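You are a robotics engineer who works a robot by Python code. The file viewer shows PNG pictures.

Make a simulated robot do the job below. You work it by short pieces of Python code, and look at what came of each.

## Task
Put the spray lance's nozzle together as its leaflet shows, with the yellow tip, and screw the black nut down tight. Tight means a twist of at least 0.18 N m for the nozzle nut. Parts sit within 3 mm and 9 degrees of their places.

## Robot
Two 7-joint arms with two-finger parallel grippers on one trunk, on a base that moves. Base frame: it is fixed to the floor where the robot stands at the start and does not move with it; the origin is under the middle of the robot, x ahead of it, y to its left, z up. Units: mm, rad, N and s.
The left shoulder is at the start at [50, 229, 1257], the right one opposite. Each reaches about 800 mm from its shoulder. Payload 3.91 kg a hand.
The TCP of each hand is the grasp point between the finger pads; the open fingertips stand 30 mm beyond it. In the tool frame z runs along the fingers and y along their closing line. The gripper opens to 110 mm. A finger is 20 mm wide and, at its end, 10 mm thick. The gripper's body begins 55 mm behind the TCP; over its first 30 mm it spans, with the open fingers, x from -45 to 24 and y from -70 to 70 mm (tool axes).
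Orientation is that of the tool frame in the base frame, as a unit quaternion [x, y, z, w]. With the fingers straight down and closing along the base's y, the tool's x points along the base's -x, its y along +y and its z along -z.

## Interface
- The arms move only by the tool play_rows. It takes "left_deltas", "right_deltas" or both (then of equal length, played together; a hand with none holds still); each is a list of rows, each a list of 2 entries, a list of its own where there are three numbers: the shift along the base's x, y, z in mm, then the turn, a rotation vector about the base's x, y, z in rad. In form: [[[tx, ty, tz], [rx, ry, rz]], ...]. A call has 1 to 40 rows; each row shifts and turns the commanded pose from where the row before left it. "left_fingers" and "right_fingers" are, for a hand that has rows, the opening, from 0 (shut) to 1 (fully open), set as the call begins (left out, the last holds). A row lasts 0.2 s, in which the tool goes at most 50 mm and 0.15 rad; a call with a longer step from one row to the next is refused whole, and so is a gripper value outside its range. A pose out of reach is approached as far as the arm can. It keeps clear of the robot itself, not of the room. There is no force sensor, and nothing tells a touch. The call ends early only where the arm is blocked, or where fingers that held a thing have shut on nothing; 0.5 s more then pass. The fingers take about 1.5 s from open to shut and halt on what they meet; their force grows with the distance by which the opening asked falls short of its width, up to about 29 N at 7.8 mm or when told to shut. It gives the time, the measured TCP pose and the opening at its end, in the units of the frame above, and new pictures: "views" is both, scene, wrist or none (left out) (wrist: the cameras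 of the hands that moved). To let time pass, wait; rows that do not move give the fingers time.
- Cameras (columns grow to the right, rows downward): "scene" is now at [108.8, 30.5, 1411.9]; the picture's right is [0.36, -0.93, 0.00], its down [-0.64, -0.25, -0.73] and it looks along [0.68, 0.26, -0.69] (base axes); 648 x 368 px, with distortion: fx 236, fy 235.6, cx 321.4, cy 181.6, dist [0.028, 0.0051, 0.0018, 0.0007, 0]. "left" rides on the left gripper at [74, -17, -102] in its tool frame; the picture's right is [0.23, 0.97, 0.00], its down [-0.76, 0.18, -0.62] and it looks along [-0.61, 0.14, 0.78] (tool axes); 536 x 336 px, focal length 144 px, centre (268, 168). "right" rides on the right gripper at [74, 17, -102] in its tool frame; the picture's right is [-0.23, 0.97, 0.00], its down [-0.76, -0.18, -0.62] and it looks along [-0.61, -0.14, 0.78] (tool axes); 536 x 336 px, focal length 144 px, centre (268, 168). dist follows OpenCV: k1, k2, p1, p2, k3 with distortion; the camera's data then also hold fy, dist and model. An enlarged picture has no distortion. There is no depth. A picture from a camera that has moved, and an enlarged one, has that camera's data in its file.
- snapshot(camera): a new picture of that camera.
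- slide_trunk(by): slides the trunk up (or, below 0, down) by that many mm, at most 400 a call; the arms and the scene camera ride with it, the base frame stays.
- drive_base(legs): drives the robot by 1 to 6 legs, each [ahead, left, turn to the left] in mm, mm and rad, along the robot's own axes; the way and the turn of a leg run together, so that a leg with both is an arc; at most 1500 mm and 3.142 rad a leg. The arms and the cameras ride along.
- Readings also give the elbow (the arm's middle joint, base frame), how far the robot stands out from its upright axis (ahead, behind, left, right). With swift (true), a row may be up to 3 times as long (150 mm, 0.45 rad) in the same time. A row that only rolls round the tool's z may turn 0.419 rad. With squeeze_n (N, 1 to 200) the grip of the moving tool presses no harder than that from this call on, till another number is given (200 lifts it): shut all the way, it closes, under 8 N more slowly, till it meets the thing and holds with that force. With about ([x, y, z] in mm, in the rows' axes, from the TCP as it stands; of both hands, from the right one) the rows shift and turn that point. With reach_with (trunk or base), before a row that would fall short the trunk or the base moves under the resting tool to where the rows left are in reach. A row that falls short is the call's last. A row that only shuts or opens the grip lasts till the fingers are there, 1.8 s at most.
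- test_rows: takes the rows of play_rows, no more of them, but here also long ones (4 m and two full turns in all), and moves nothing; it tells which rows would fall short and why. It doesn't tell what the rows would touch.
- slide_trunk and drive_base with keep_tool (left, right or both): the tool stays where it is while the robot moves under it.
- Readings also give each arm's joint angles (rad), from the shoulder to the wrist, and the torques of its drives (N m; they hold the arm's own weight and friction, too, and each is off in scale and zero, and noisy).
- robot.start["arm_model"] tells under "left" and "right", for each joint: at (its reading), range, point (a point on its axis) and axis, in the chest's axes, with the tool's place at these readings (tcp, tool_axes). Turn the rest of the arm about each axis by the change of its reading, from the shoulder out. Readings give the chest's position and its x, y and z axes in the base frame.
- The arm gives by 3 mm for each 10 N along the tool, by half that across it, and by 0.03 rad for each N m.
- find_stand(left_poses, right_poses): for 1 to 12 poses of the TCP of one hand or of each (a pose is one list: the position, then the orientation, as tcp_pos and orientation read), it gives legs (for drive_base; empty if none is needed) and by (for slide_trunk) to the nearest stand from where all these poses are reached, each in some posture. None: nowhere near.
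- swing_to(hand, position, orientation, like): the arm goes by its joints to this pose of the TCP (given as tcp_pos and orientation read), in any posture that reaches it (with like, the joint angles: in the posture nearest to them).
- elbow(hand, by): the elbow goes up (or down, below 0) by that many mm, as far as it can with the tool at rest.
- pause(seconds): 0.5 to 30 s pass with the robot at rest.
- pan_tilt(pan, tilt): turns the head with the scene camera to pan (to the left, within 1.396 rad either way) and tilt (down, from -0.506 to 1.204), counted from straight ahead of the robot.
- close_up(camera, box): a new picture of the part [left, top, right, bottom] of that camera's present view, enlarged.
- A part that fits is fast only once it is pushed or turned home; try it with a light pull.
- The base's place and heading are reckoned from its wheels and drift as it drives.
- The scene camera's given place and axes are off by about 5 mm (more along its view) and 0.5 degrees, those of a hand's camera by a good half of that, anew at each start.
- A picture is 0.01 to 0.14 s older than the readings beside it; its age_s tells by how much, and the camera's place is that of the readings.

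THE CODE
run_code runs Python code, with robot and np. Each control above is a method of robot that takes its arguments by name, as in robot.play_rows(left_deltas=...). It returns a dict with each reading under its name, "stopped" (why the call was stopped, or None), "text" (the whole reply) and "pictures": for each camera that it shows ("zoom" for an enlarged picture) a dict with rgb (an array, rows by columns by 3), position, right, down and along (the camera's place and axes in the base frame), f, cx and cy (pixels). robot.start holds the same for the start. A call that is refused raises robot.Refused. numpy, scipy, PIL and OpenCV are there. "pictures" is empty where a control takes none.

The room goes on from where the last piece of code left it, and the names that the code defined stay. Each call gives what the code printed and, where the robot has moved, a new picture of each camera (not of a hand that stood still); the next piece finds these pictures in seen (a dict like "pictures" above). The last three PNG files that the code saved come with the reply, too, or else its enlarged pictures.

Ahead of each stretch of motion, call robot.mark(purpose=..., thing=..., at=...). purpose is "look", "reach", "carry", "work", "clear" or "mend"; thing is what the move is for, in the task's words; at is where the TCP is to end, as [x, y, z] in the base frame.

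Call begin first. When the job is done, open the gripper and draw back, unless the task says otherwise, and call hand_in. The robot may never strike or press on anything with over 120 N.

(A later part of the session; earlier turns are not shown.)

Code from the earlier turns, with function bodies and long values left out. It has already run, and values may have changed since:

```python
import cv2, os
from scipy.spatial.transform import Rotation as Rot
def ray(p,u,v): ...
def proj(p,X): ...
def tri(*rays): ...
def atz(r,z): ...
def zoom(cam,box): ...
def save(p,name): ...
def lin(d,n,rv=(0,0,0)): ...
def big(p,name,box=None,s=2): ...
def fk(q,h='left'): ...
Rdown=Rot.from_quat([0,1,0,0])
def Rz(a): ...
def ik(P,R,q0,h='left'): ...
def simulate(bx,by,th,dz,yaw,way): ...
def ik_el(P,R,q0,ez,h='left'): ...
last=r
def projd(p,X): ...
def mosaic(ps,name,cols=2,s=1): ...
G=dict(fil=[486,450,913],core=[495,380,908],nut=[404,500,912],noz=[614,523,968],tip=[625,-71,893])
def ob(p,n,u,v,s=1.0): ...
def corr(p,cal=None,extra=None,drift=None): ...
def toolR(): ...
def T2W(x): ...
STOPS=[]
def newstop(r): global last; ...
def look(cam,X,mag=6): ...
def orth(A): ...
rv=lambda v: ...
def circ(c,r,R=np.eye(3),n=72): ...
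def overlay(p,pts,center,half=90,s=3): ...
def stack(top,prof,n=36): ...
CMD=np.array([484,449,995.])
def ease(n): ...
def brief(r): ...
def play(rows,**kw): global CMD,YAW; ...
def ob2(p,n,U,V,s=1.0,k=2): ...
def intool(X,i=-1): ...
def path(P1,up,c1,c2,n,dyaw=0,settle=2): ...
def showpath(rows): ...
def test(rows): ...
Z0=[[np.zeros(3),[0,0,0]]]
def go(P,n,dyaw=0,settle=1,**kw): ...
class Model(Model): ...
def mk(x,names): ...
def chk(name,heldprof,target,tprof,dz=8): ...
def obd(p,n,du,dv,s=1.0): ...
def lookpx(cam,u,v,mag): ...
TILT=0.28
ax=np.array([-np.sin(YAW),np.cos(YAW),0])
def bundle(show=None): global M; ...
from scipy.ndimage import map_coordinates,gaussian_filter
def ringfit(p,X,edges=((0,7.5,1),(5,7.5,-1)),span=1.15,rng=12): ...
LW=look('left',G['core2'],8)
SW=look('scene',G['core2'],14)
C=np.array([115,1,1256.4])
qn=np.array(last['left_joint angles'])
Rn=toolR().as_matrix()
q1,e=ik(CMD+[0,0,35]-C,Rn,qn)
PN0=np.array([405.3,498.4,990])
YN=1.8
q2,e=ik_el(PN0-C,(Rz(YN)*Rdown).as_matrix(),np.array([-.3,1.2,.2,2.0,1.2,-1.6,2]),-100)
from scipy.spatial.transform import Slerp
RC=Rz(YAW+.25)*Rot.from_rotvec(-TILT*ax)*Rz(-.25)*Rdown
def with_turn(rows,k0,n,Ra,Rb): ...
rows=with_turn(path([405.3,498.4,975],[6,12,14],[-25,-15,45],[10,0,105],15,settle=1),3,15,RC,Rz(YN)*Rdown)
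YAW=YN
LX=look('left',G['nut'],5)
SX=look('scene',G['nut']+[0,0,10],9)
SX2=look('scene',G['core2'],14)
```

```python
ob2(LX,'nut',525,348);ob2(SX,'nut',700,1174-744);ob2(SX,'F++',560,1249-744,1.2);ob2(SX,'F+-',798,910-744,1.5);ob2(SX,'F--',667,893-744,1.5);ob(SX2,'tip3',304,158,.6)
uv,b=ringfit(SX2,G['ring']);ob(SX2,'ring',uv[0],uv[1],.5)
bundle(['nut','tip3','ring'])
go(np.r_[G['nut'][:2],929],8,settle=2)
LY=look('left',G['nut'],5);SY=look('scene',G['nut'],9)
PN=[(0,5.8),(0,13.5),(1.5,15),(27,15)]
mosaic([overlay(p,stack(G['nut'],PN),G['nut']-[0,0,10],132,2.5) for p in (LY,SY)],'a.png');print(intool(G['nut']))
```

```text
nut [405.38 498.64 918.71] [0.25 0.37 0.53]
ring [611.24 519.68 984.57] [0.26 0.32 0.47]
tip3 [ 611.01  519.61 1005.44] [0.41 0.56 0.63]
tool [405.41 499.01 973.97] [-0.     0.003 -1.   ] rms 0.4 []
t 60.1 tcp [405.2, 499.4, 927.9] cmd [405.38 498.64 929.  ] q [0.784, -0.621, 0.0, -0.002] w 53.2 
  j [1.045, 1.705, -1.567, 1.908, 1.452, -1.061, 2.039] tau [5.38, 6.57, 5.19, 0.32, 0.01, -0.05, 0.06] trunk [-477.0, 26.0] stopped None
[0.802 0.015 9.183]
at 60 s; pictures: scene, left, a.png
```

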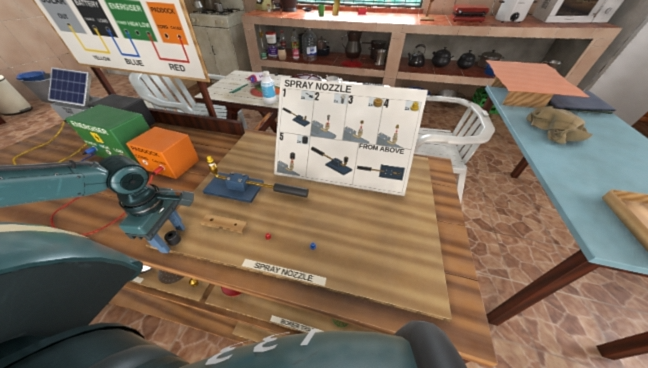

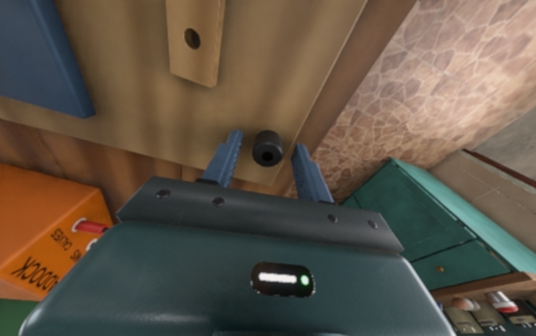

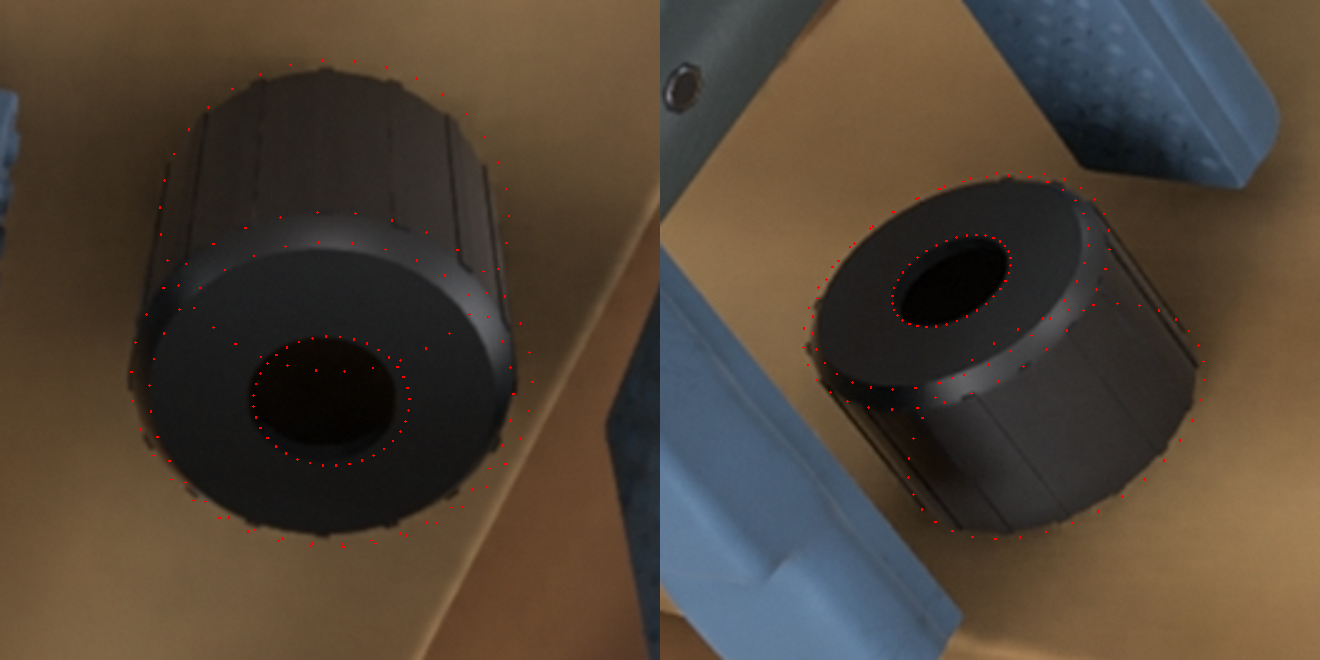

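```python
play(Z0,left_fingers=0,squeeze_n=15)
if 25<last['left_gripper_width']<31:
    LZ=look('left',G['nut'],5);SZ=look('scene',G['nut'],9)
    rows=path([611.0,519.7,1074],[5,12],[0,0,130],[-70,-8,50],16,dyaw=2.8-YAW,settle=0)+[[[0,0,-5],[0,0,0]],[[0,0,-3],[0,0,0]]]+Z0*2
    showpath(rows);t_=test(rows);print(t_)
    if t_.startswith('every'):
        robot.mark(purpose="carry",thing="black nut",at=[611,519.7,1014])
        play(rows);print([l for l in last['text'].split('\n') if 'allow' in l or 'left_elbow' in l])
        La=look('left',G['tip3']+[0,0,25],5);Sa=look('scene',G['tip3']+[0,0,15],8);mosaic([La,Sa],'a.png',cols=1,s=2)
        mosaic([LZ,SZ],'b.png')
```

```text
t 61.7 tcp [405.1, 499.3, 927.9] cmd [405.38 498.64 929.  ] q [0.784, -0.621, 0.0, -0.002] w 28.2 
  j [1.045, 1.705, -1.567, 1.908, 1.452, -1.061, 2.039] tau [5.69, 6.64, 5.2, 0.29, -0.03, 0.0, 0.03] trunk [-477.0, 26.0] stopped None
[[405.0, 499.0, 934.0], [405.0, 499.0, 946.0], [406.0, 499.0, 959.0], [408.0, 499.0, 975.0], [412.0, 499.0, 993.0], [419.0, 500.0, 1013.0], [431.0, 501.0, 1032.0], [446.0, 503.0, 1051.0], [464.0, 504.0, 1067.0], [485.0, 507.0, 1079.0], [508.0, 509.0, 1088.0], [530.0, 511.0, 1092.0], [551.0, 513.0, 1093.0], [570.0, 515.0, 1091.0], [585.0, 517.0, 1087.0], [597.0, 518.0, 1082.0], [606.0, 519.0, 1077.0], [611.0, 520.0, 1074.0], [611.0, 520.0, 1069.0], [611.0, 520.0, 1066.0], [611.0, 520.0, 1066.0], [611.0, 520.0, 1066.0]]
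every row is in reach
t 66.2 tcp [611.2, 521.1, 1065.8] cmd [ 611.   519.7 1066. ] q [0.985, -0.171, 0.001, 0.003] w 28.2 
  j [1.381, 1.136, -1.272, 1.152, 1.452, -1.651, 2.8] tau [12.24, 2.93, 5.48, 0.43, -0.04, 0.07, -0.02] trunk [-477.0, 26.0] stopped None
['left_elbow: [312.2, 501.9, 1231.5]', "left joints allow a turn about the tool's z of: [5.76, -0.175]"]
at 66 s; pictures: scene, left, a.png, b.png
```

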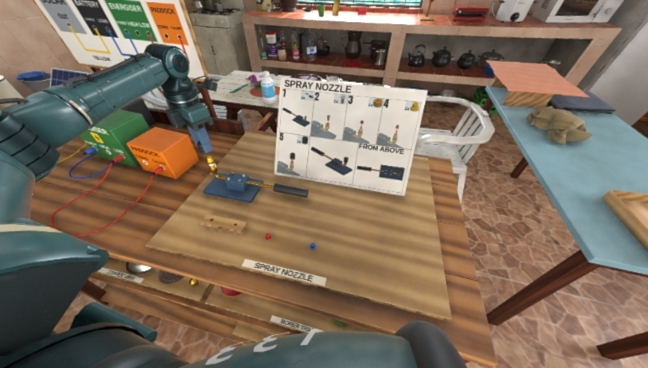

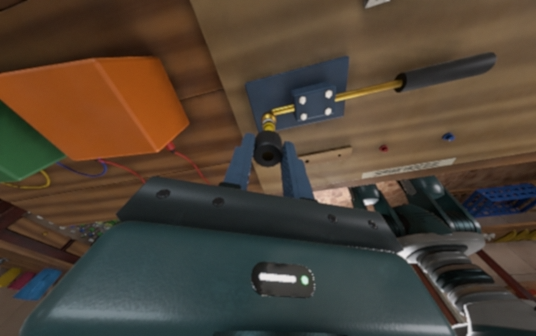

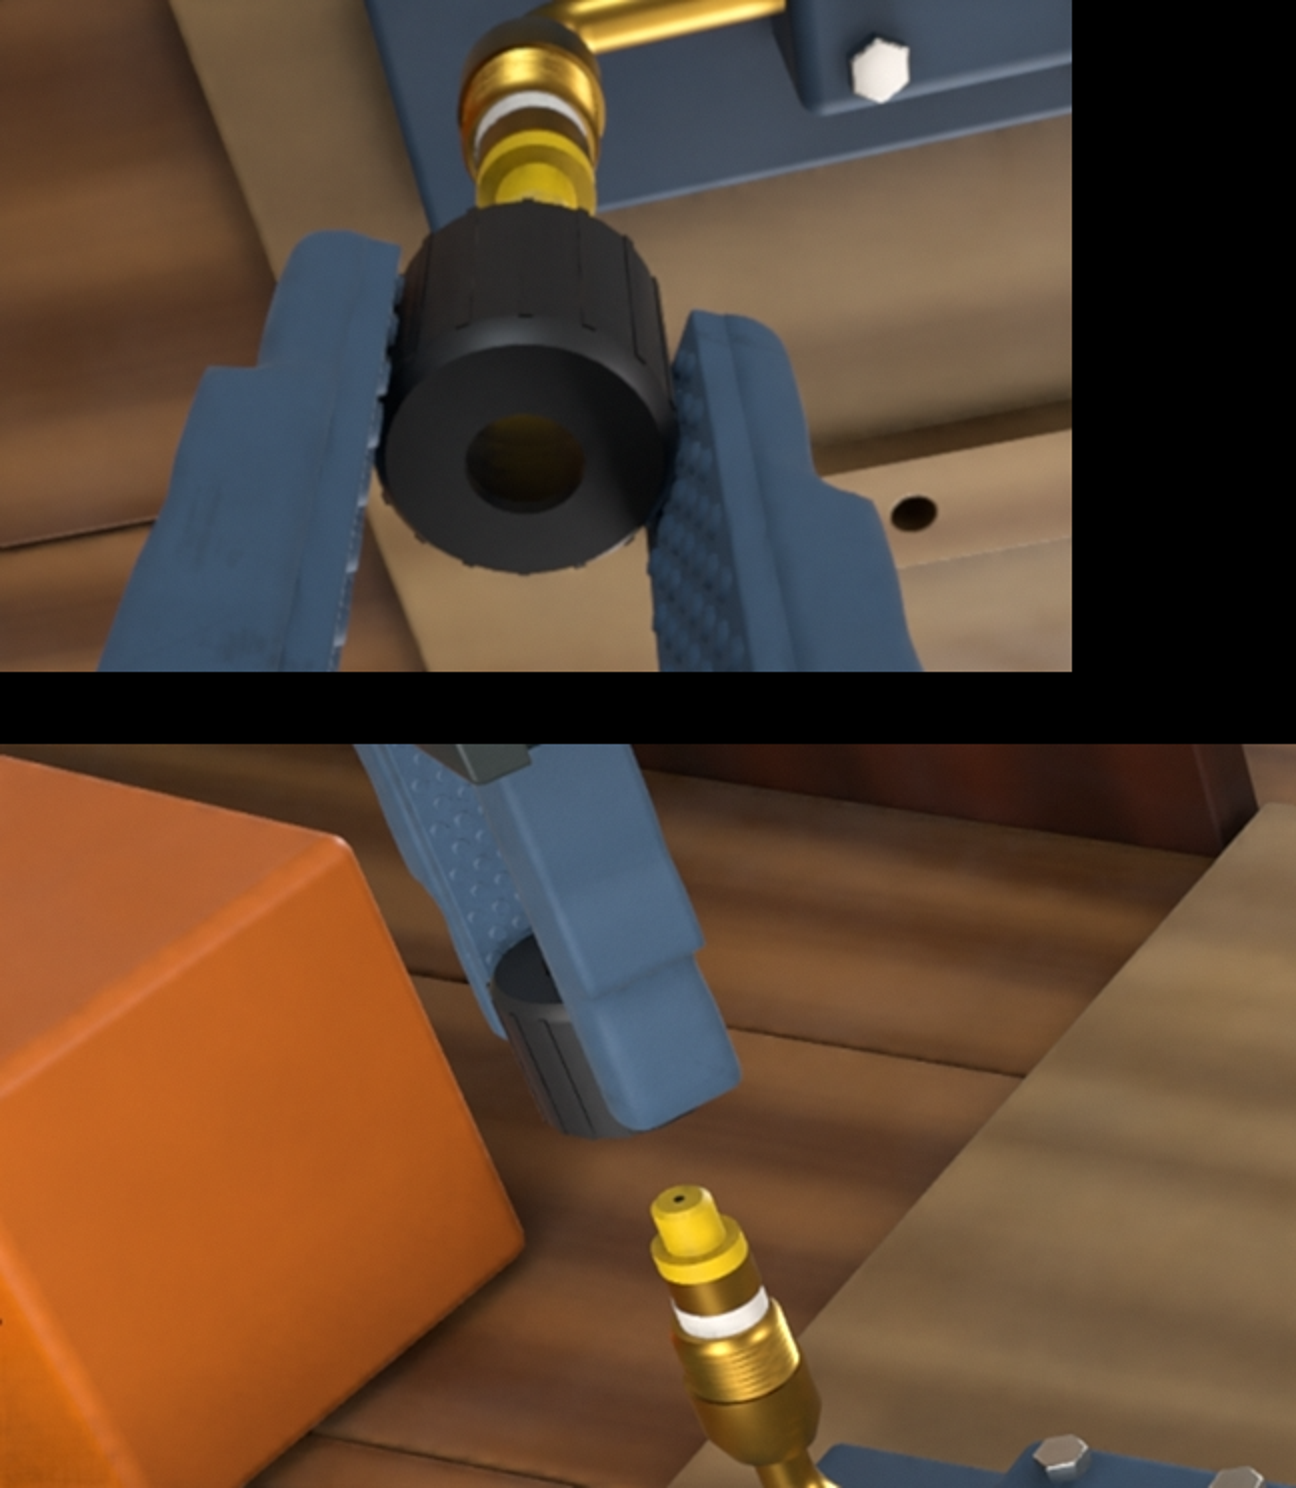

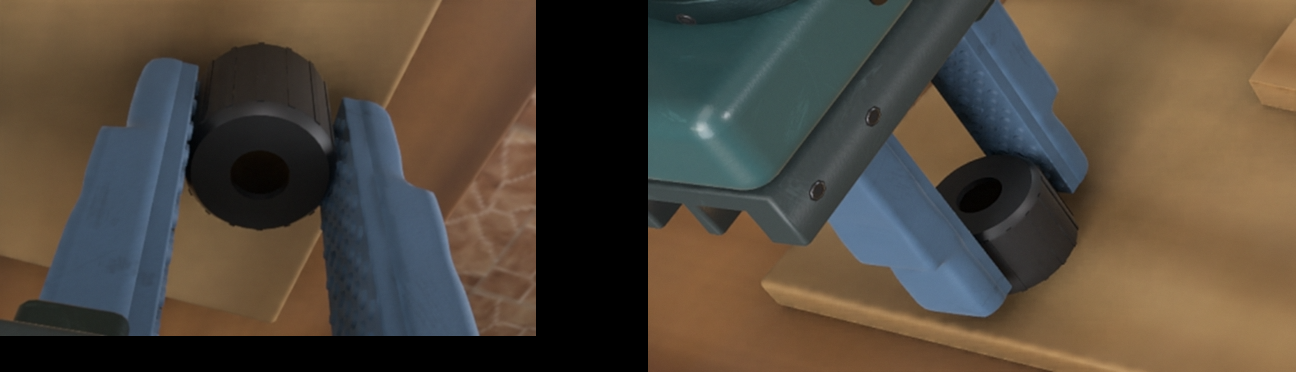

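```python
G['Tnut']=np.array([.8,0,9.2]);M.pts['Tnut']=G['Tnut']
obd(LY,'nut',-8/2.5,-2/2.5);obd(SY,'nut',0,0)
ob(LZ,'Tnut',260,173);ob(SZ,'Tnut',979-648,194);ob2(La,'Tnut',525,464);ob(SZ,'F++',1012-648,286,1.2);ob(SZ,'F+-',1072-648,192,1.5)
ob2(La,'b1',881,72);ob2(Sa,'tip3',679,1198.5-744,.6);ob2(Sa,'b2',1061,1449-744)
La2=look('left',G['ring'],8);Sa2=look('scene',G['ring']+[0,0,25],12)
for p in (La2,Sa2):
    uv,b=ringfit(p,G['ring']);print(b);ob(p,'ring',uv[0],uv[1],.5)
bundle(['ring','tip3','noz','Tnut']);t,R=M.tool(len(STOPS)-1);top=t+R@G['Tnut'];print('held top',top,'bottom',t+R@(G['Tnut']+[0,0,27]))
PN=[(0,5.5),(0,12.8),(1.5,14.3),(27,14.3)]
pts=np.vstack([stack(top,PN),stack(G['tip3'],[(0,4),(9,7.5),(13,7.5),(21,7.5),(26,7.5)])])
mosaic([overlay(La,pts,G['tip3']+[0,0,22],165,2),overlay(Sa2,pts,G['tip3']+[0,0,10],165,2)],'a.png')
```

```text
[73.55 -3.7  -0.8 ]
[99.29  1.2   1.2 ]
Tnut [ 0.21 -0.11 10.56] [0.41 0.14 0.66]
noz [610.63 519.94 979.67] [0.3  0.35 0.53]
ring [611.35 519.84 984.36] [0.21 0.26 0.42]
tip3 [ 611.11  519.76 1005.26] [0.37 0.51 0.58]
tool [ 611.2   520.68 1065.79] [ 0.001 -0.006 -1.   ] rms 0.4 []
held top [ 611.443  520.649 1055.229] bottom [ 611.465  520.499 1028.229]
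at 66 s; pictures: a.png
```

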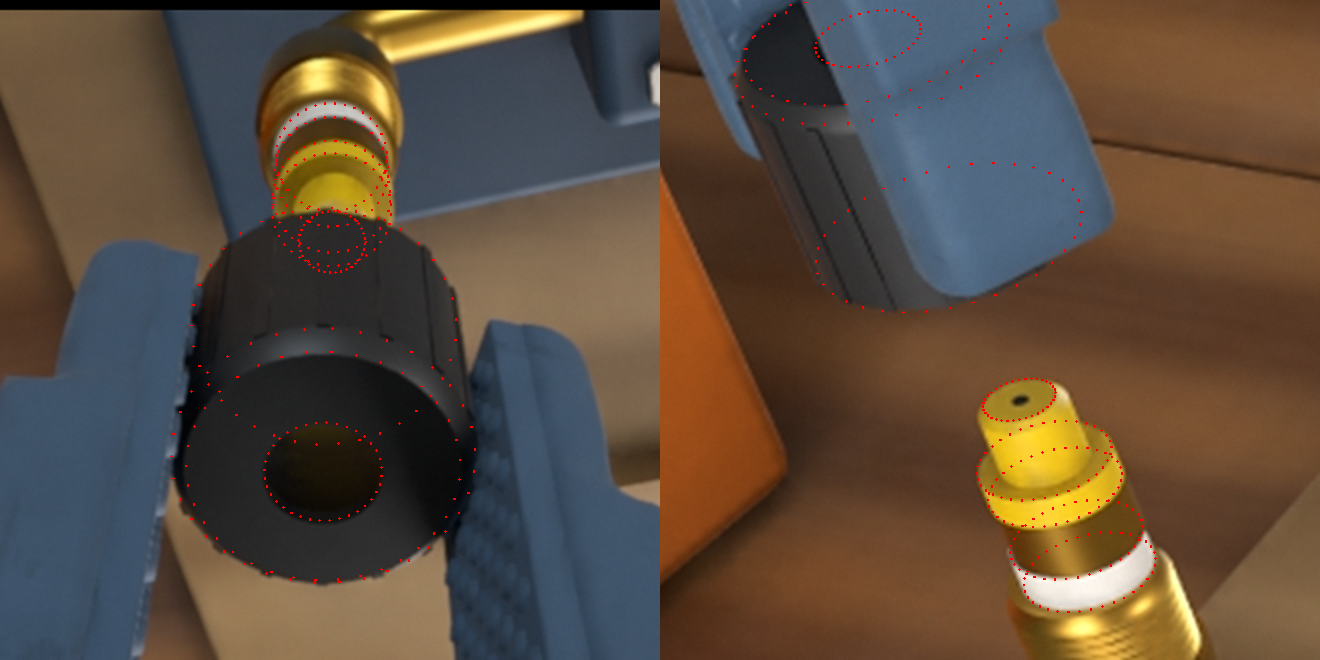

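```python
rows=[[[-.15,.1,-3],[0,0,0]]]+[[[0,0,-z],[0,0,0]] for z in (5,6,6,5,4,4,3.5,3,2.5,2,1.2,.8)]+Z0*2
play(rows)
def nutlook():
    global Lb,Sb,Lb2
    Lb=look('left',T2W([0,0,25]),5);Sb=look('scene',G['ring']+[0,0,5],12);Lb2=look('left',G['b1']/2+G['b2']/2+[0,-10,0],4)
    t,R=M.tool(len(STOPS)-1);top=t+R@G['Tnut'];print('held top by reading',top)
    pts=np.vstack([stack(top,PN),stack(G['noz'],[(13,10)])])
    mosaic([overlay(Lb,pts,top-[0,0,18],165,2),overlay(Sb,pts,top-[0,0,18],165,2)],'a.png');mosaic([Lb2],'b.png',cols=1)
nutlook()
```

```text
t 69.3 tcp [612.0, 519.2, 1018.5] cmd [ 610.85  519.8  1020.  ] q [0.985, -0.171, 0.0, 0.003] w 28.2 
  j [1.281, 1.126, -1.279, 1.138, 1.45, -1.546, 2.798] tau [13.0, 3.93, 5.51, 0.75, 0.0, -0.02, 0.02] trunk [-477.0, 26.0] stopped None
held top by reading [ 612.228  519.179 1007.937]
at 69 s; pictures: scene, left, a.png, b.png
```

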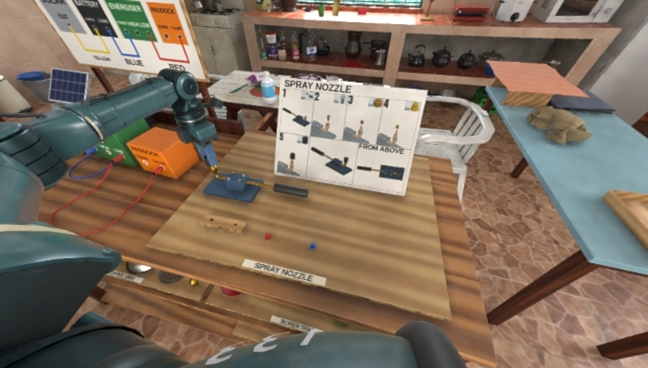

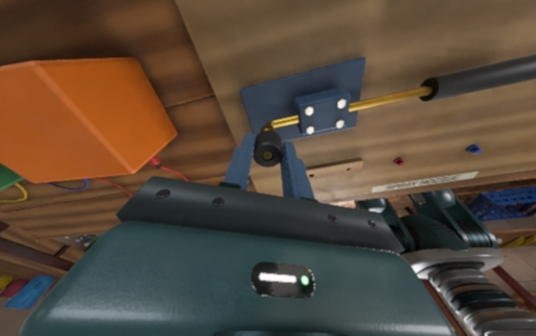

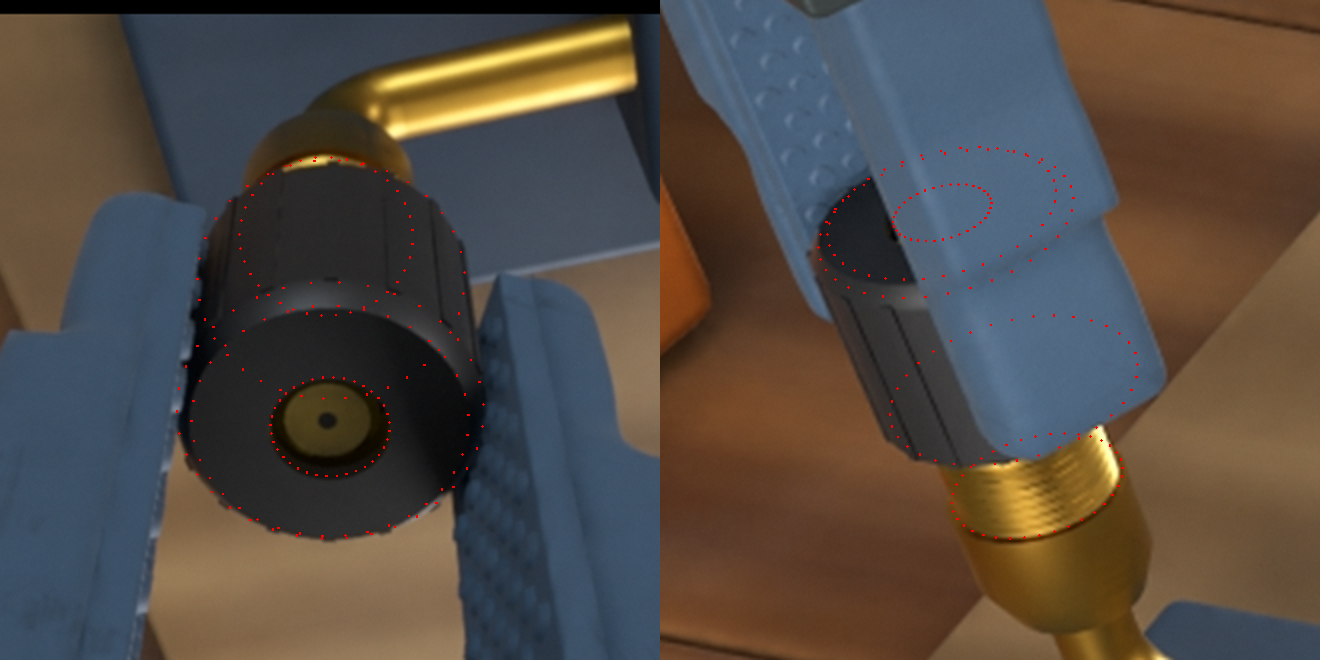

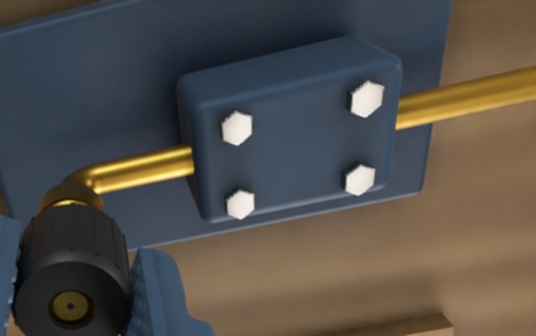

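```python
play([[[-.4,.25,-.5],[0,0,0]],[[0,0,-1],[0,0,0]],[[0,0,-1.2],[0,0,0]],[[.3,-.15,-1.3],[0,0,0]],[[0,0,-1.3],[0,0,0]],[[0,0,-1.2],[0,0,0]]]+Z0*2)
nutlook()
```

```text
t 71.0 tcp [610.7, 519.7, 1016.8] cmd [ 610.75  519.9  1013.5 ] q [0.985, -0.171, 0.001, 0.002] w 28.2 
  j [1.272, 1.127, -1.278, 1.141, 1.45, -1.538, 2.798] tau [10.43, 3.48, 3.93, 0.85, 0.1, 0.1, 0.04] trunk [-477.0, 26.0] stopped None
held top by reading [ 610.945  519.689 1006.237]
at 71 s; pictures: scene, a.png, b.png
```

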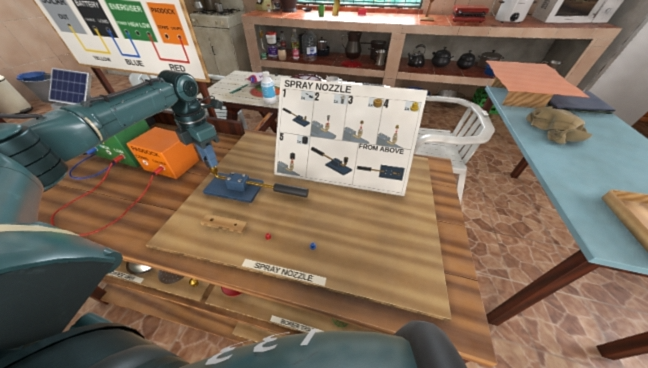

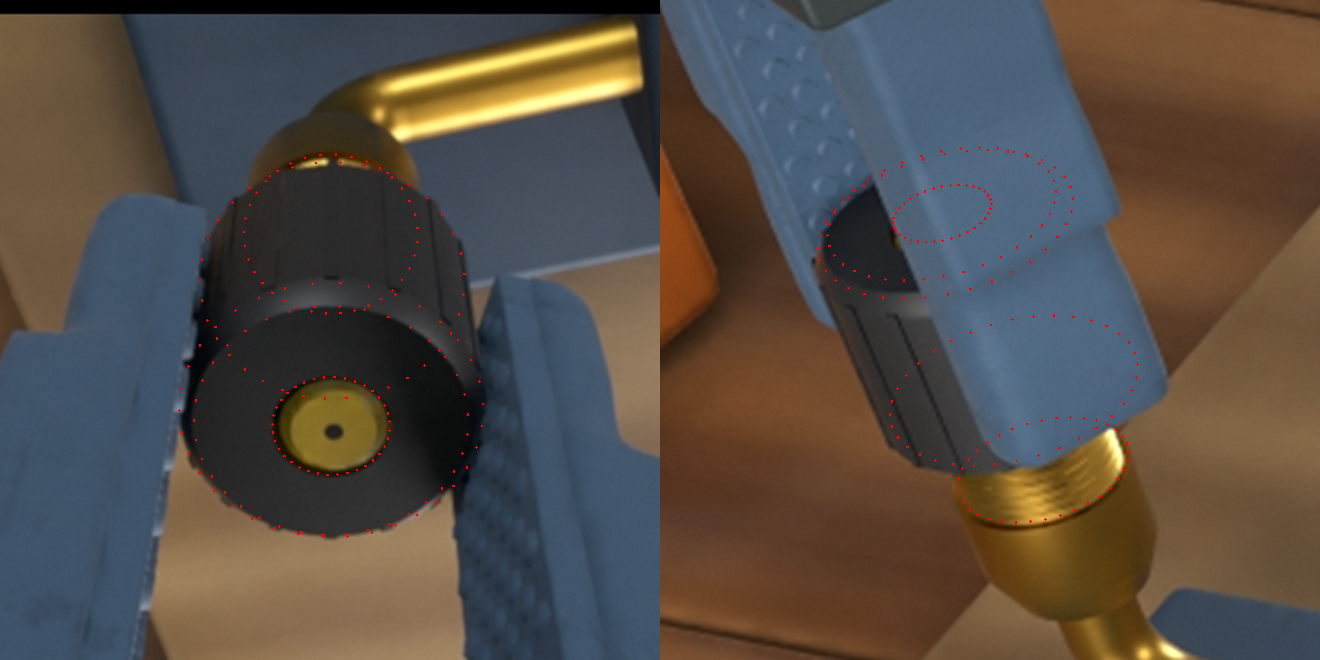

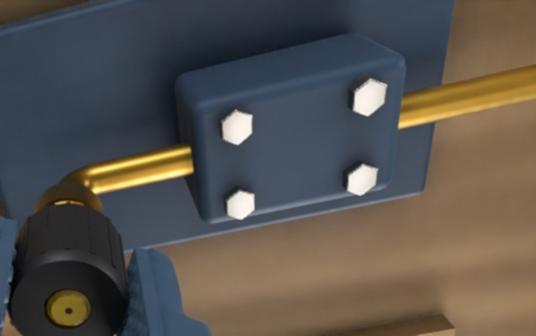

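```python
robot.mark(purpose="work",thing="black nut",at=[611,519.8,1009])
n=13
play([[[0.3/n,0.1/n,-0.3/n],[0,0,-1.9/n]] for _ in range(n)])
nutlook()
```

```text
t 74.0 tcp [610.8, 519.6, 1016.4] cmd [ 611.05  520.   1013.2 ] q [-0.437, 0.9, 0.0, 0.0] w 28.2 
  j [1.3, 1.131, -1.326, 1.143, 1.468, -1.524, 0.906] tau [11.04, 2.84, 4.85, 0.56, 0.11, 0.08, -0.01] trunk [-477.0, 26.0] stopped None
held top by reading [ 610.749  519.383 1005.837]
at 74 s; pictures: scene, left, a.png, b.png
```

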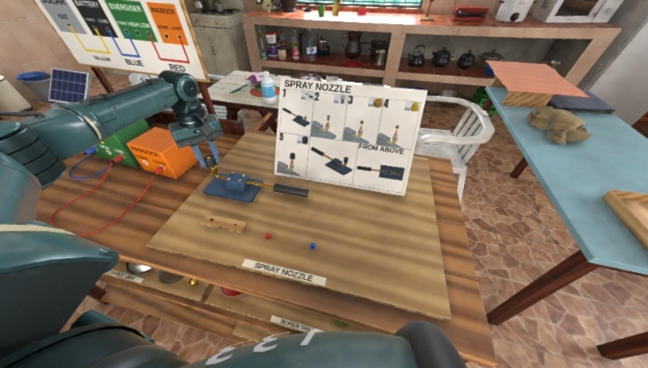

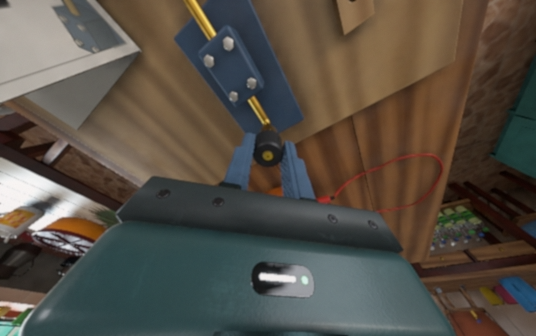

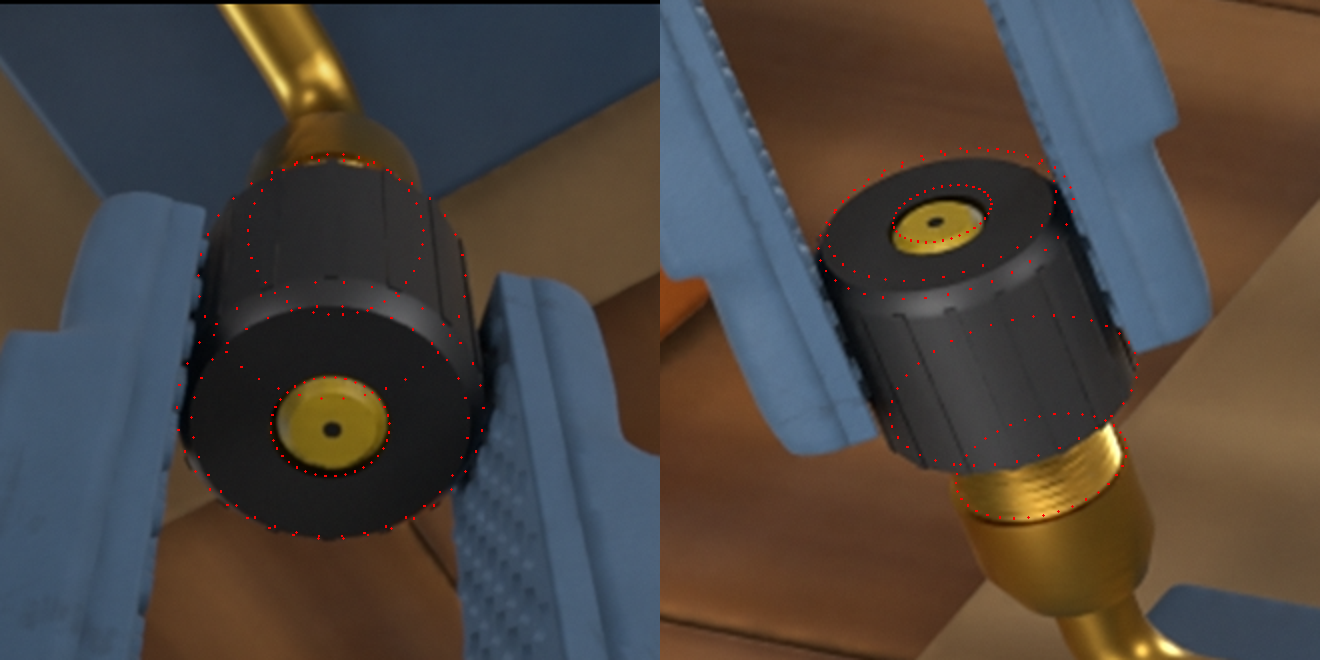

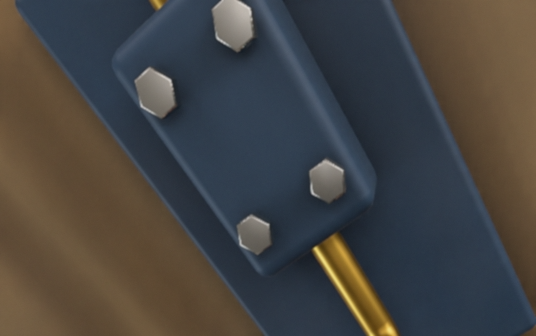

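```python
from scipy import ndimage as ndi
def dot(p):
    I=np.array(p['rgb'],float);hsv=cv2.cvtColor(I.astype('uint8'),cv2.COLOR_RGB2HSV).astype(float)
    y=(hsv[...,0]>=22)&(hsv[...,0]<=34)&(hsv[...,1]>110)&(hsv[...,2]>75);h=ndi.binary_fill_holes(y)&~y&(hsv[...,2]<90)
    lab,n=ndi.label(h);c=M.cam(p);g=proj(c,G['tip3']);best=None
    for i in range(1,n+1):
        a=(lab==i).sum()
        if 8<a<400:
            v,u=ndi.center_of_mass(lab==i);d=np.hypot(u-g[0],v-g[1])
            if best is None or d<best[0]: best=(d,u,v)
    return best
def tipz(p):
    b=dot(p)
    if b is None: return None
    o,d=ray(M.cam(p),b[1],b[2]);t,R=M.tool(p['stop']);o=R.T@(o-t);d=R.T@d;return (o+d*(0.2-o[0])/d[0]).round(2)
print('before',tipz(Lb));HIST=[Sb]
def roll(a,step=.36):
    n=int(np.ceil(abs(a)/step))+1;w=np.ones(n);w[0]=w[-1]=.5;w/=w.sum();return [[[0,0,0],[0,0,a*k]] for k in w]
play(roll(-2.85-YAW,.3))
nutlook();print('after',tipz(Lb));HIST.append(Sb)
```

```text
before [ 0.2   0.08 10.39]
t 77.1 tcp [609.8, 519.0, 1014.4] cmd [ 611.05  520.   1013.2 ] q [0.989, 0.145, 0.0, 0.0] w 28.2 
  j [1.333, 1.136, -1.381, 1.143, 1.494, -1.506, -2.847] tau [11.26, 2.67, 5.1, 0.37, 0.04, -0.1, -0.03] trunk [-477.0, 26.0] stopped None
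held top by reading [ 609.968  519.15  1003.837]
after None
at 77 s; pictures: scene, left, a.png, b.png
```

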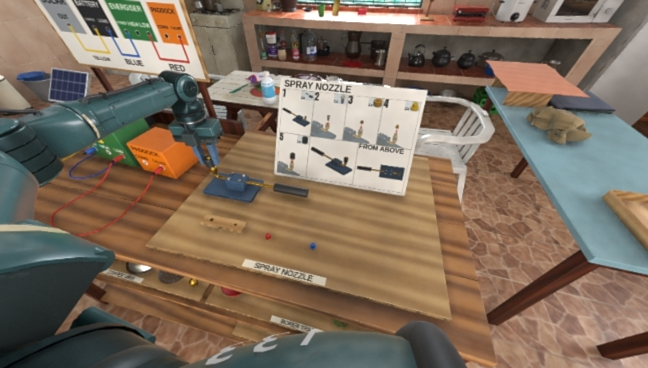

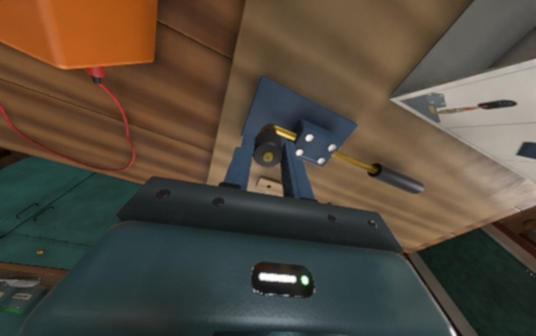

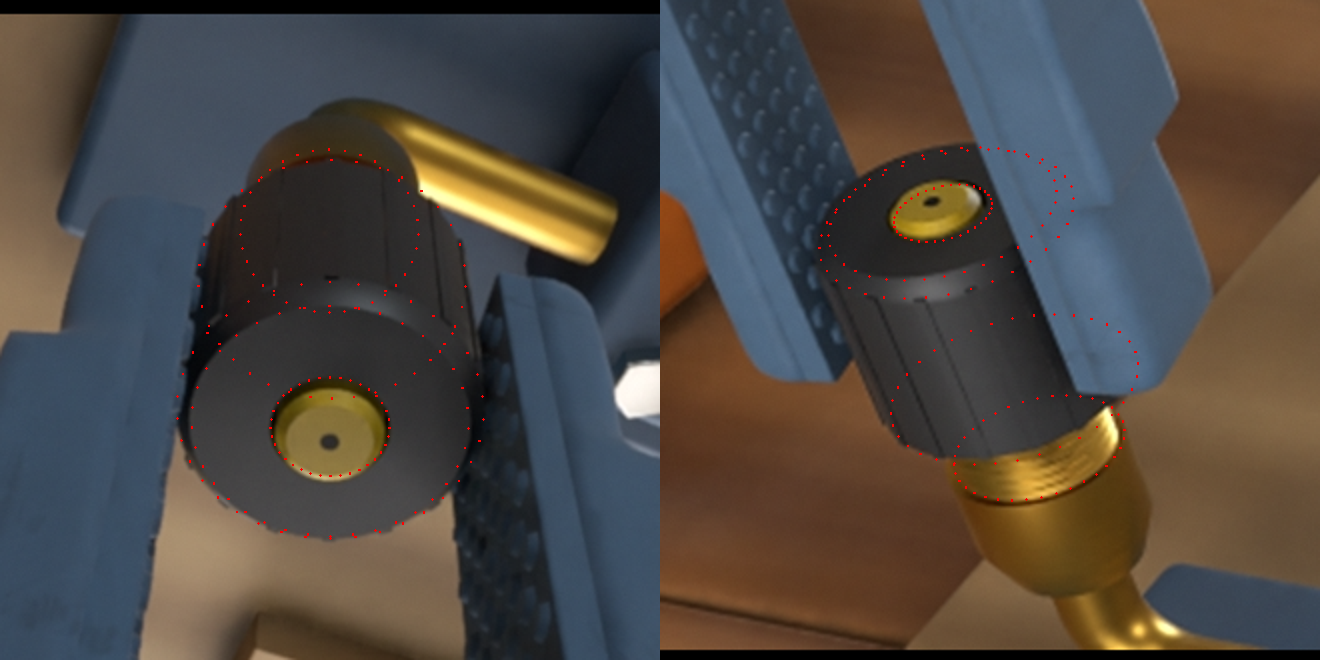

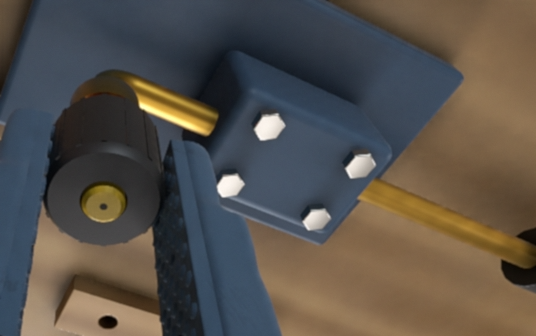

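```python
def dot(p):
    I=np.array(p['rgb'],float);Yc=(I[...,0]+I[...,1])/2-I[...,2]
    s=p['f']/np.linalg.norm(M.cam(p)['position']-G['tip3'])*0.7
    D=gaussian_filter(Yc,s*2.2)-gaussian_filter(Yc,s*.7);g=proj(M.cam(p),G['tip3']);vv,uu=np.mgrid[:D.shape[0],:D.shape[1]]
    D[np.hypot(uu-g[0],vv-g[1])>3.4*s]=-99;v,u=np.unravel_index(D.argmax(),D.shape);m=(np.hypot(uu-u,vv-v)<s*1.5)*np.clip(D-.5*D.max(),0,None)
    v,u=ndi.center_of_mass(m);return 0,u,v
print('now',tipz(Lb))
def turn(a,feed,step=.38):
    sg=np.sign(a);m=a-2*.14*sg;n=int(np.ceil(abs(m)/step))
    return [[[0,0,-feed*.7],[0,0,.14*sg]]]+[[[0,0,0],[0,0,m/n]]]*n+[[[0,0,-feed*.3],[0,0,.14*sg]]]
def regrip(sq=15):
    play(Z0,left_fingers=0.42);assert last['left_gripper_width']>42
    play(turn(2.85-YAW,0,.41));assert not last['stopped']
    play(Z0,left_fingers=0,squeeze_n=sq);assert 26<last['left_gripper_width']<31
robot.mark(purpose="work",thing="black nut",at=[611,520,1011.8])
regrip();print('gripped',tipz(look('left',T2W([0,0,25]),5)))
play(turn(-5.7,1.4));nutlook();print('after',tipz(Lb));HIST.append(Sb)
```

```text
now [ 0.2  -0.16  8.42]
t 77.8 tcp [609.8, 519.4, 1013.9] cmd [ 611.05  520.   1013.2 ] q [0.989, 0.145, -0.001, 0.0] w 46.2 
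  j [1.332, 1.136, -1.381, 1.143, 1.494, -1.504, -2.847] tau [12.69, 3.34, 5.49, 0.44, -0.01, 0.01, 0.06] trunk [-477.0, 26.0] stopped None
t 81.4 tcp [610.6, 521.1, 1011.8] cmd [ 611.05  520.   1013.2 ] q [0.99, -0.143, -0.002, 0.002] w 46.2 
  j [1.269, 1.124, -1.286, 1.136, 1.452, -1.529, 2.854] tau [12.37, 4.42, 5.64, 0.38, -0.09, 0.05, 0.05] trunk [-477.0, 26.0] stopped None
t 82.5 tcp [610.5, 520.9, 1011.8] cmd [ 611.05  520.   1013.2 ] q [0.989, -0.145, -0.002, 0.001] w 28.3 
  j [1.267, 1.124, -1.285, 1.138, 1.452, -1.529, 2.848] tau [12.82, 4.68, 5.49, 0.73, -0.14, 0.01, 0.08] trunk [-477.0, 26.0] stopped None
gripped [0.2  0.04 5.43]
t 86.3 tcp [610.5, 520.2, 1010.7] cmd [ 611.05  520.   1011.8 ] q [0.989, 0.146, -0.002, 0.0] w 28.3 
  j [1.311, 1.127, -1.354, 1.138, 1.48, -1.51, -2.847] tau [13.82, 2.44, 6.85, 1.32, 0.28, 0.33, -0.02] trunk [-477.0, 26.0] stopped None
held top by reading [ 610.627  520.353 1000.136]
after [ 0.2  -0.29  3.88]
at 86 s; pictures: scene, left, a.png, b.png
```

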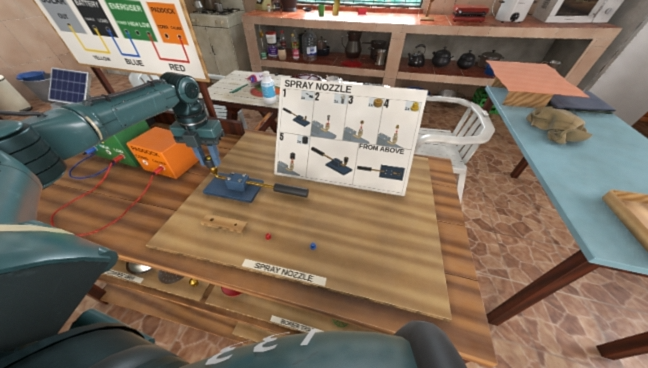

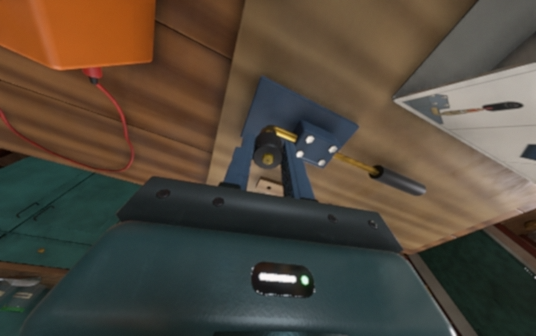

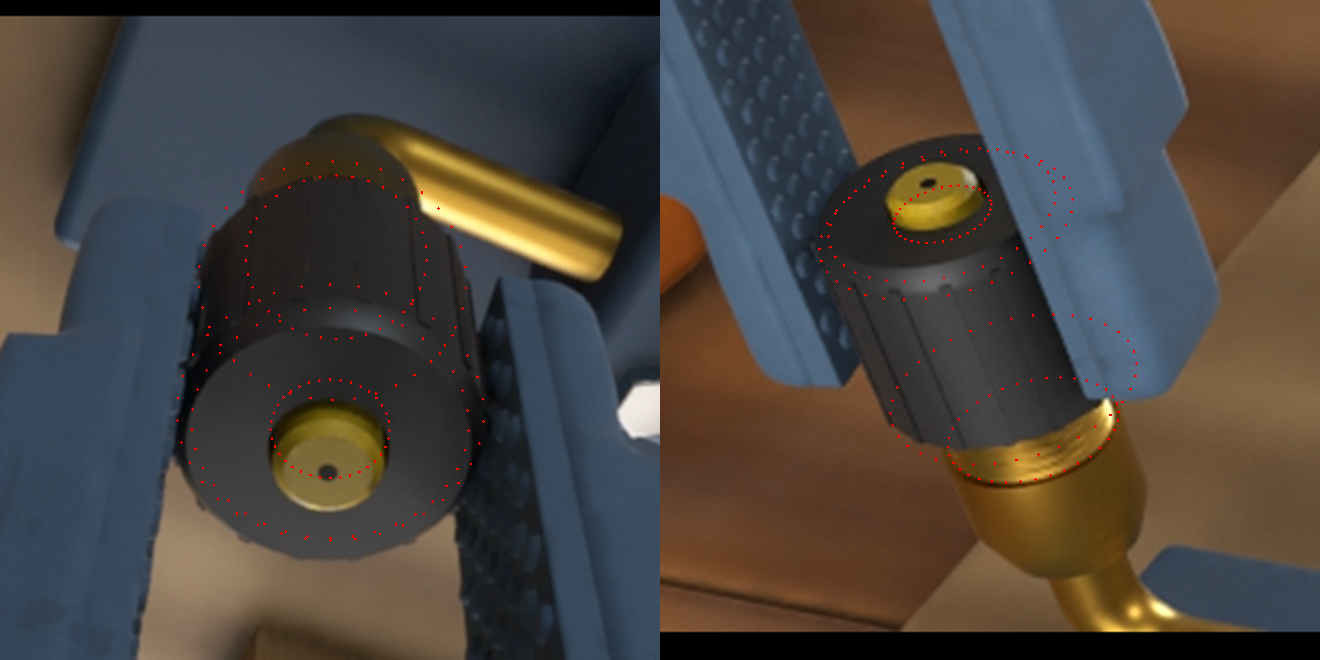

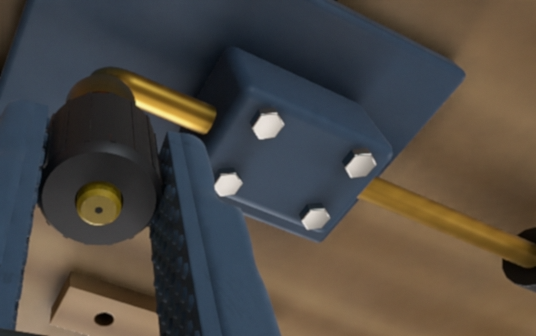

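```python
def nutz(p):
    c=M.cam(p);b=dot(p);sh=np.array(b[1:])-proj(c,G['tip3']);I=gaussian_filter(np.array(p['rgb'],float)[...,0]-np.array(p['rgb'],float)[...,2],.7)
    v=c['position']-G['tip3'];a=np.arctan2(v[1],v[0])+np.linspace(-.5,.5,31);out=[]
    for z in np.arange(968,980,.05):
        f=lambda zz:map_coordinates(I,np.array([proj(c,[G['tip3'][0]+14.3*np.cos(k),G['tip3'][1]+14.3*np.sin(k),zz])+sh for k in a])[:,::-1].T,order=1).mean()
        out.append((f(z-.3)-f(z+.3),z))
    return round(max(out)[1],2),sh.round(1)
regrip(10);print('gripped',tipz(look('left',T2W([0,0,25]),5)));Lg=look('left',T2W([0,0,25]),5)
play(turn(-5.7,1.5));nutlook();print('after',tipz(Lb));HIST.append(Sb)
print([nutz(p) for p in HIST]);mosaic([Lg,Lb],'b.png')
```

```text
t 86.9 tcp [611.8, 518.7, 1011.6] cmd [ 611.05  520.   1011.8 ] q [0.989, 0.146, -0.001, 0.0] w 46.3 
  j [1.312, 1.126, -1.353, 1.136, 1.48, -1.513, -2.848] tau [13.24, 3.19, 5.33, 0.08, -0.12, -0.13, 0.09] trunk [-477.0, 26.0] stopped None
t 90.5 tcp [612.4, 520.1, 1010.7] cmd [ 611.05  520.   1011.8 ] q [0.989, -0.145, 0.0, 0.001] w 46.3 
  j [1.272, 1.127, -1.292, 1.14, 1.456, -1.525, 2.85] tau [12.93, 4.03, 5.64, 0.45, -0.05, -0.1, 0.0] trunk [-477.0, 26.0] stopped None
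t 92.0 tcp [612.5, 520.1, 1011.0] cmd [ 611.05  520.   1011.8 ] q [0.989, -0.145, 0.001, 0.002] w 28.7 
  j [1.272, 1.127, -1.292, 1.14, 1.456, -1.525, 2.852] tau [12.78, 4.27, 5.5, 0.72, -0.03, -0.03, 0.03] trunk [-477.0, 26.0] stopped None
gripped [0.2  0.   4.97]
t 95.9 tcp [611.1, 520.5, 1010.7] cmd [ 611.05  520.   1010.3 ] q [0.99, 0.144, -0.001, 0.0] w 28.6 
  j [1.302, 1.129, -1.347, 1.14, 1.477, -1.506, -2.848] tau [12.5, 3.55, 5.72, 1.01, 0.09, 0.1, 0.02] trunk [-477.0, 26.0] stopped None
held top by reading [ 611.272  520.657 1000.137]
after [ 0.2  -0.28  3.46]
[(np.float64(978.35), array([-4. ,  3.9])), (np.float64(977.4), array([-4.8,  2.6])), (np.float64(976.1), array([-3.7,  2.6])), (np.float64(974.7), array([-3.2,  5.2]))]
at 96 s; pictures: scene, a.png, b.png
```

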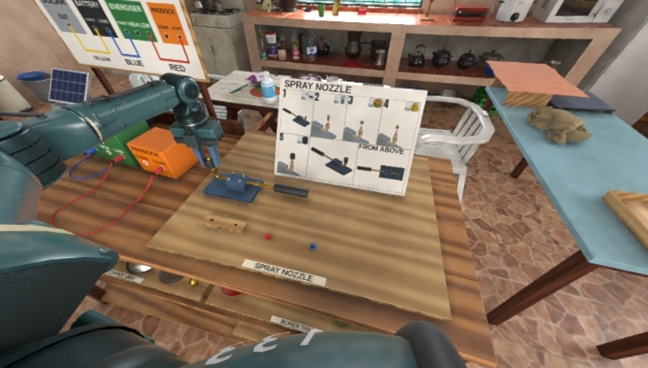

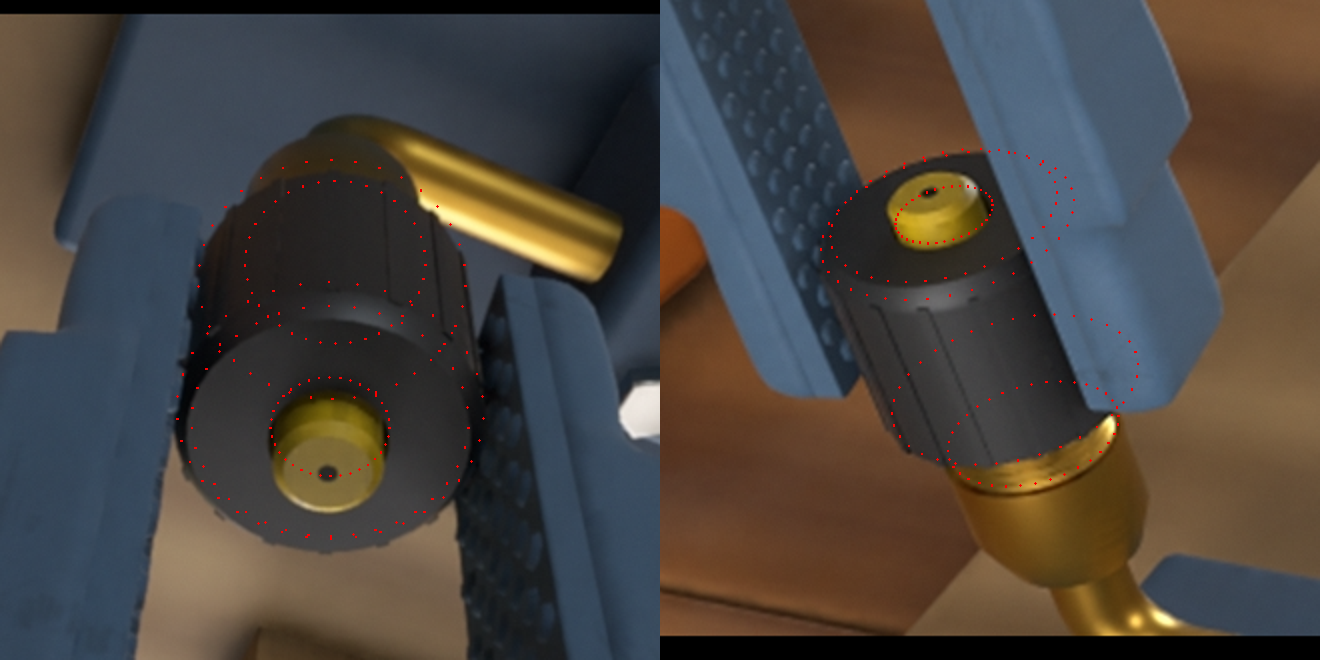

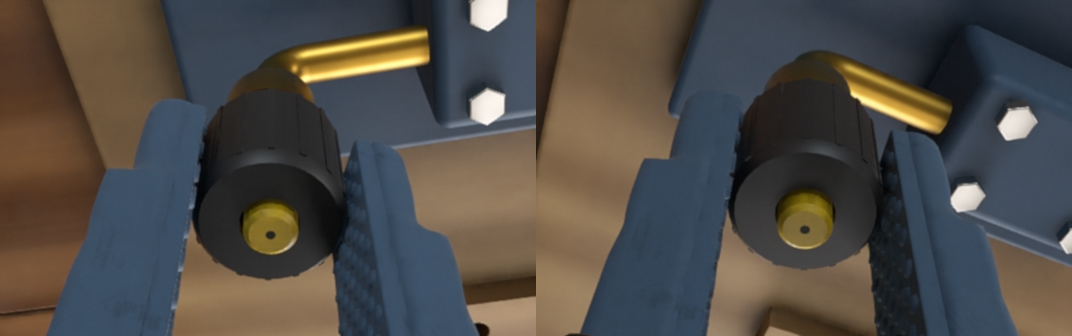

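```python
regrip(10);Lg=look('left',T2W([0,0,25]),5)
play(turn(-5.7,1.4));nutlook();HIST.append(Sb)
print([nutz(p) for p in HIST[-2:]]);mosaic([Lg,Lb],'b.png')
```

```text
t 96.4 tcp [611.2, 520.3, 1010.7] cmd [ 611.05  520.   1010.3 ] q [0.99, 0.144, -0.001, 0.0] w 45.6 
  j [1.302, 1.129, -1.347, 1.14, 1.477, -1.506, -2.85] tau [12.72, 3.58, 5.44, 0.46, -0.06, -0.01, 0.09] trunk [-477.0, 26.0] stopped None
t 100.1 tcp [611.6, 519.8, 1008.0] cmd [ 611.05  520.   1010.3 ] q [0.99, -0.141, -0.001, 0.001] w 45.6 
  j [1.264, 1.122, -1.283, 1.136, 1.449, -1.525, 2.855] tau [12.82, 3.79, 5.53, 0.72, -0.02, -0.08, 0.0] trunk [-477.0, 26.0] stopped None
t 101.8 tcp [611.6, 519.4, 1008.2] cmd [ 611.05  520.   1010.3 ] q [0.99, -0.144, -0.001, 0.0] w 29.3 
  j [1.264, 1.122, -1.283, 1.136, 1.447, -1.525, 2.85] tau [12.7, 4.45, 5.47, 0.77, -0.06, 0.02, 0.06] trunk [-477.0, 26.0] stopped None
t 105.6 tcp [612.0, 520.0, 1007.2] cmd [ 611.05  520.   1008.9 ] q [0.989, 0.145, 0.001, -0.001] w 29.3 
  j [1.318, 1.131, -1.375, 1.141, 1.485, -1.494, -2.845] tau [12.92, 3.19, 6.1, 0.72, 0.13, 0.24, -0.01] trunk [-477.0, 26.0] stopped None
held top by reading [612.19  520.194 996.638]
[(np.float64(974.7), array([-3.2,  5.2])), (np.float64(973.25), array([-5.4, -0.1]))]
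at 106 s; pictures: scene, a.png, b.png
```

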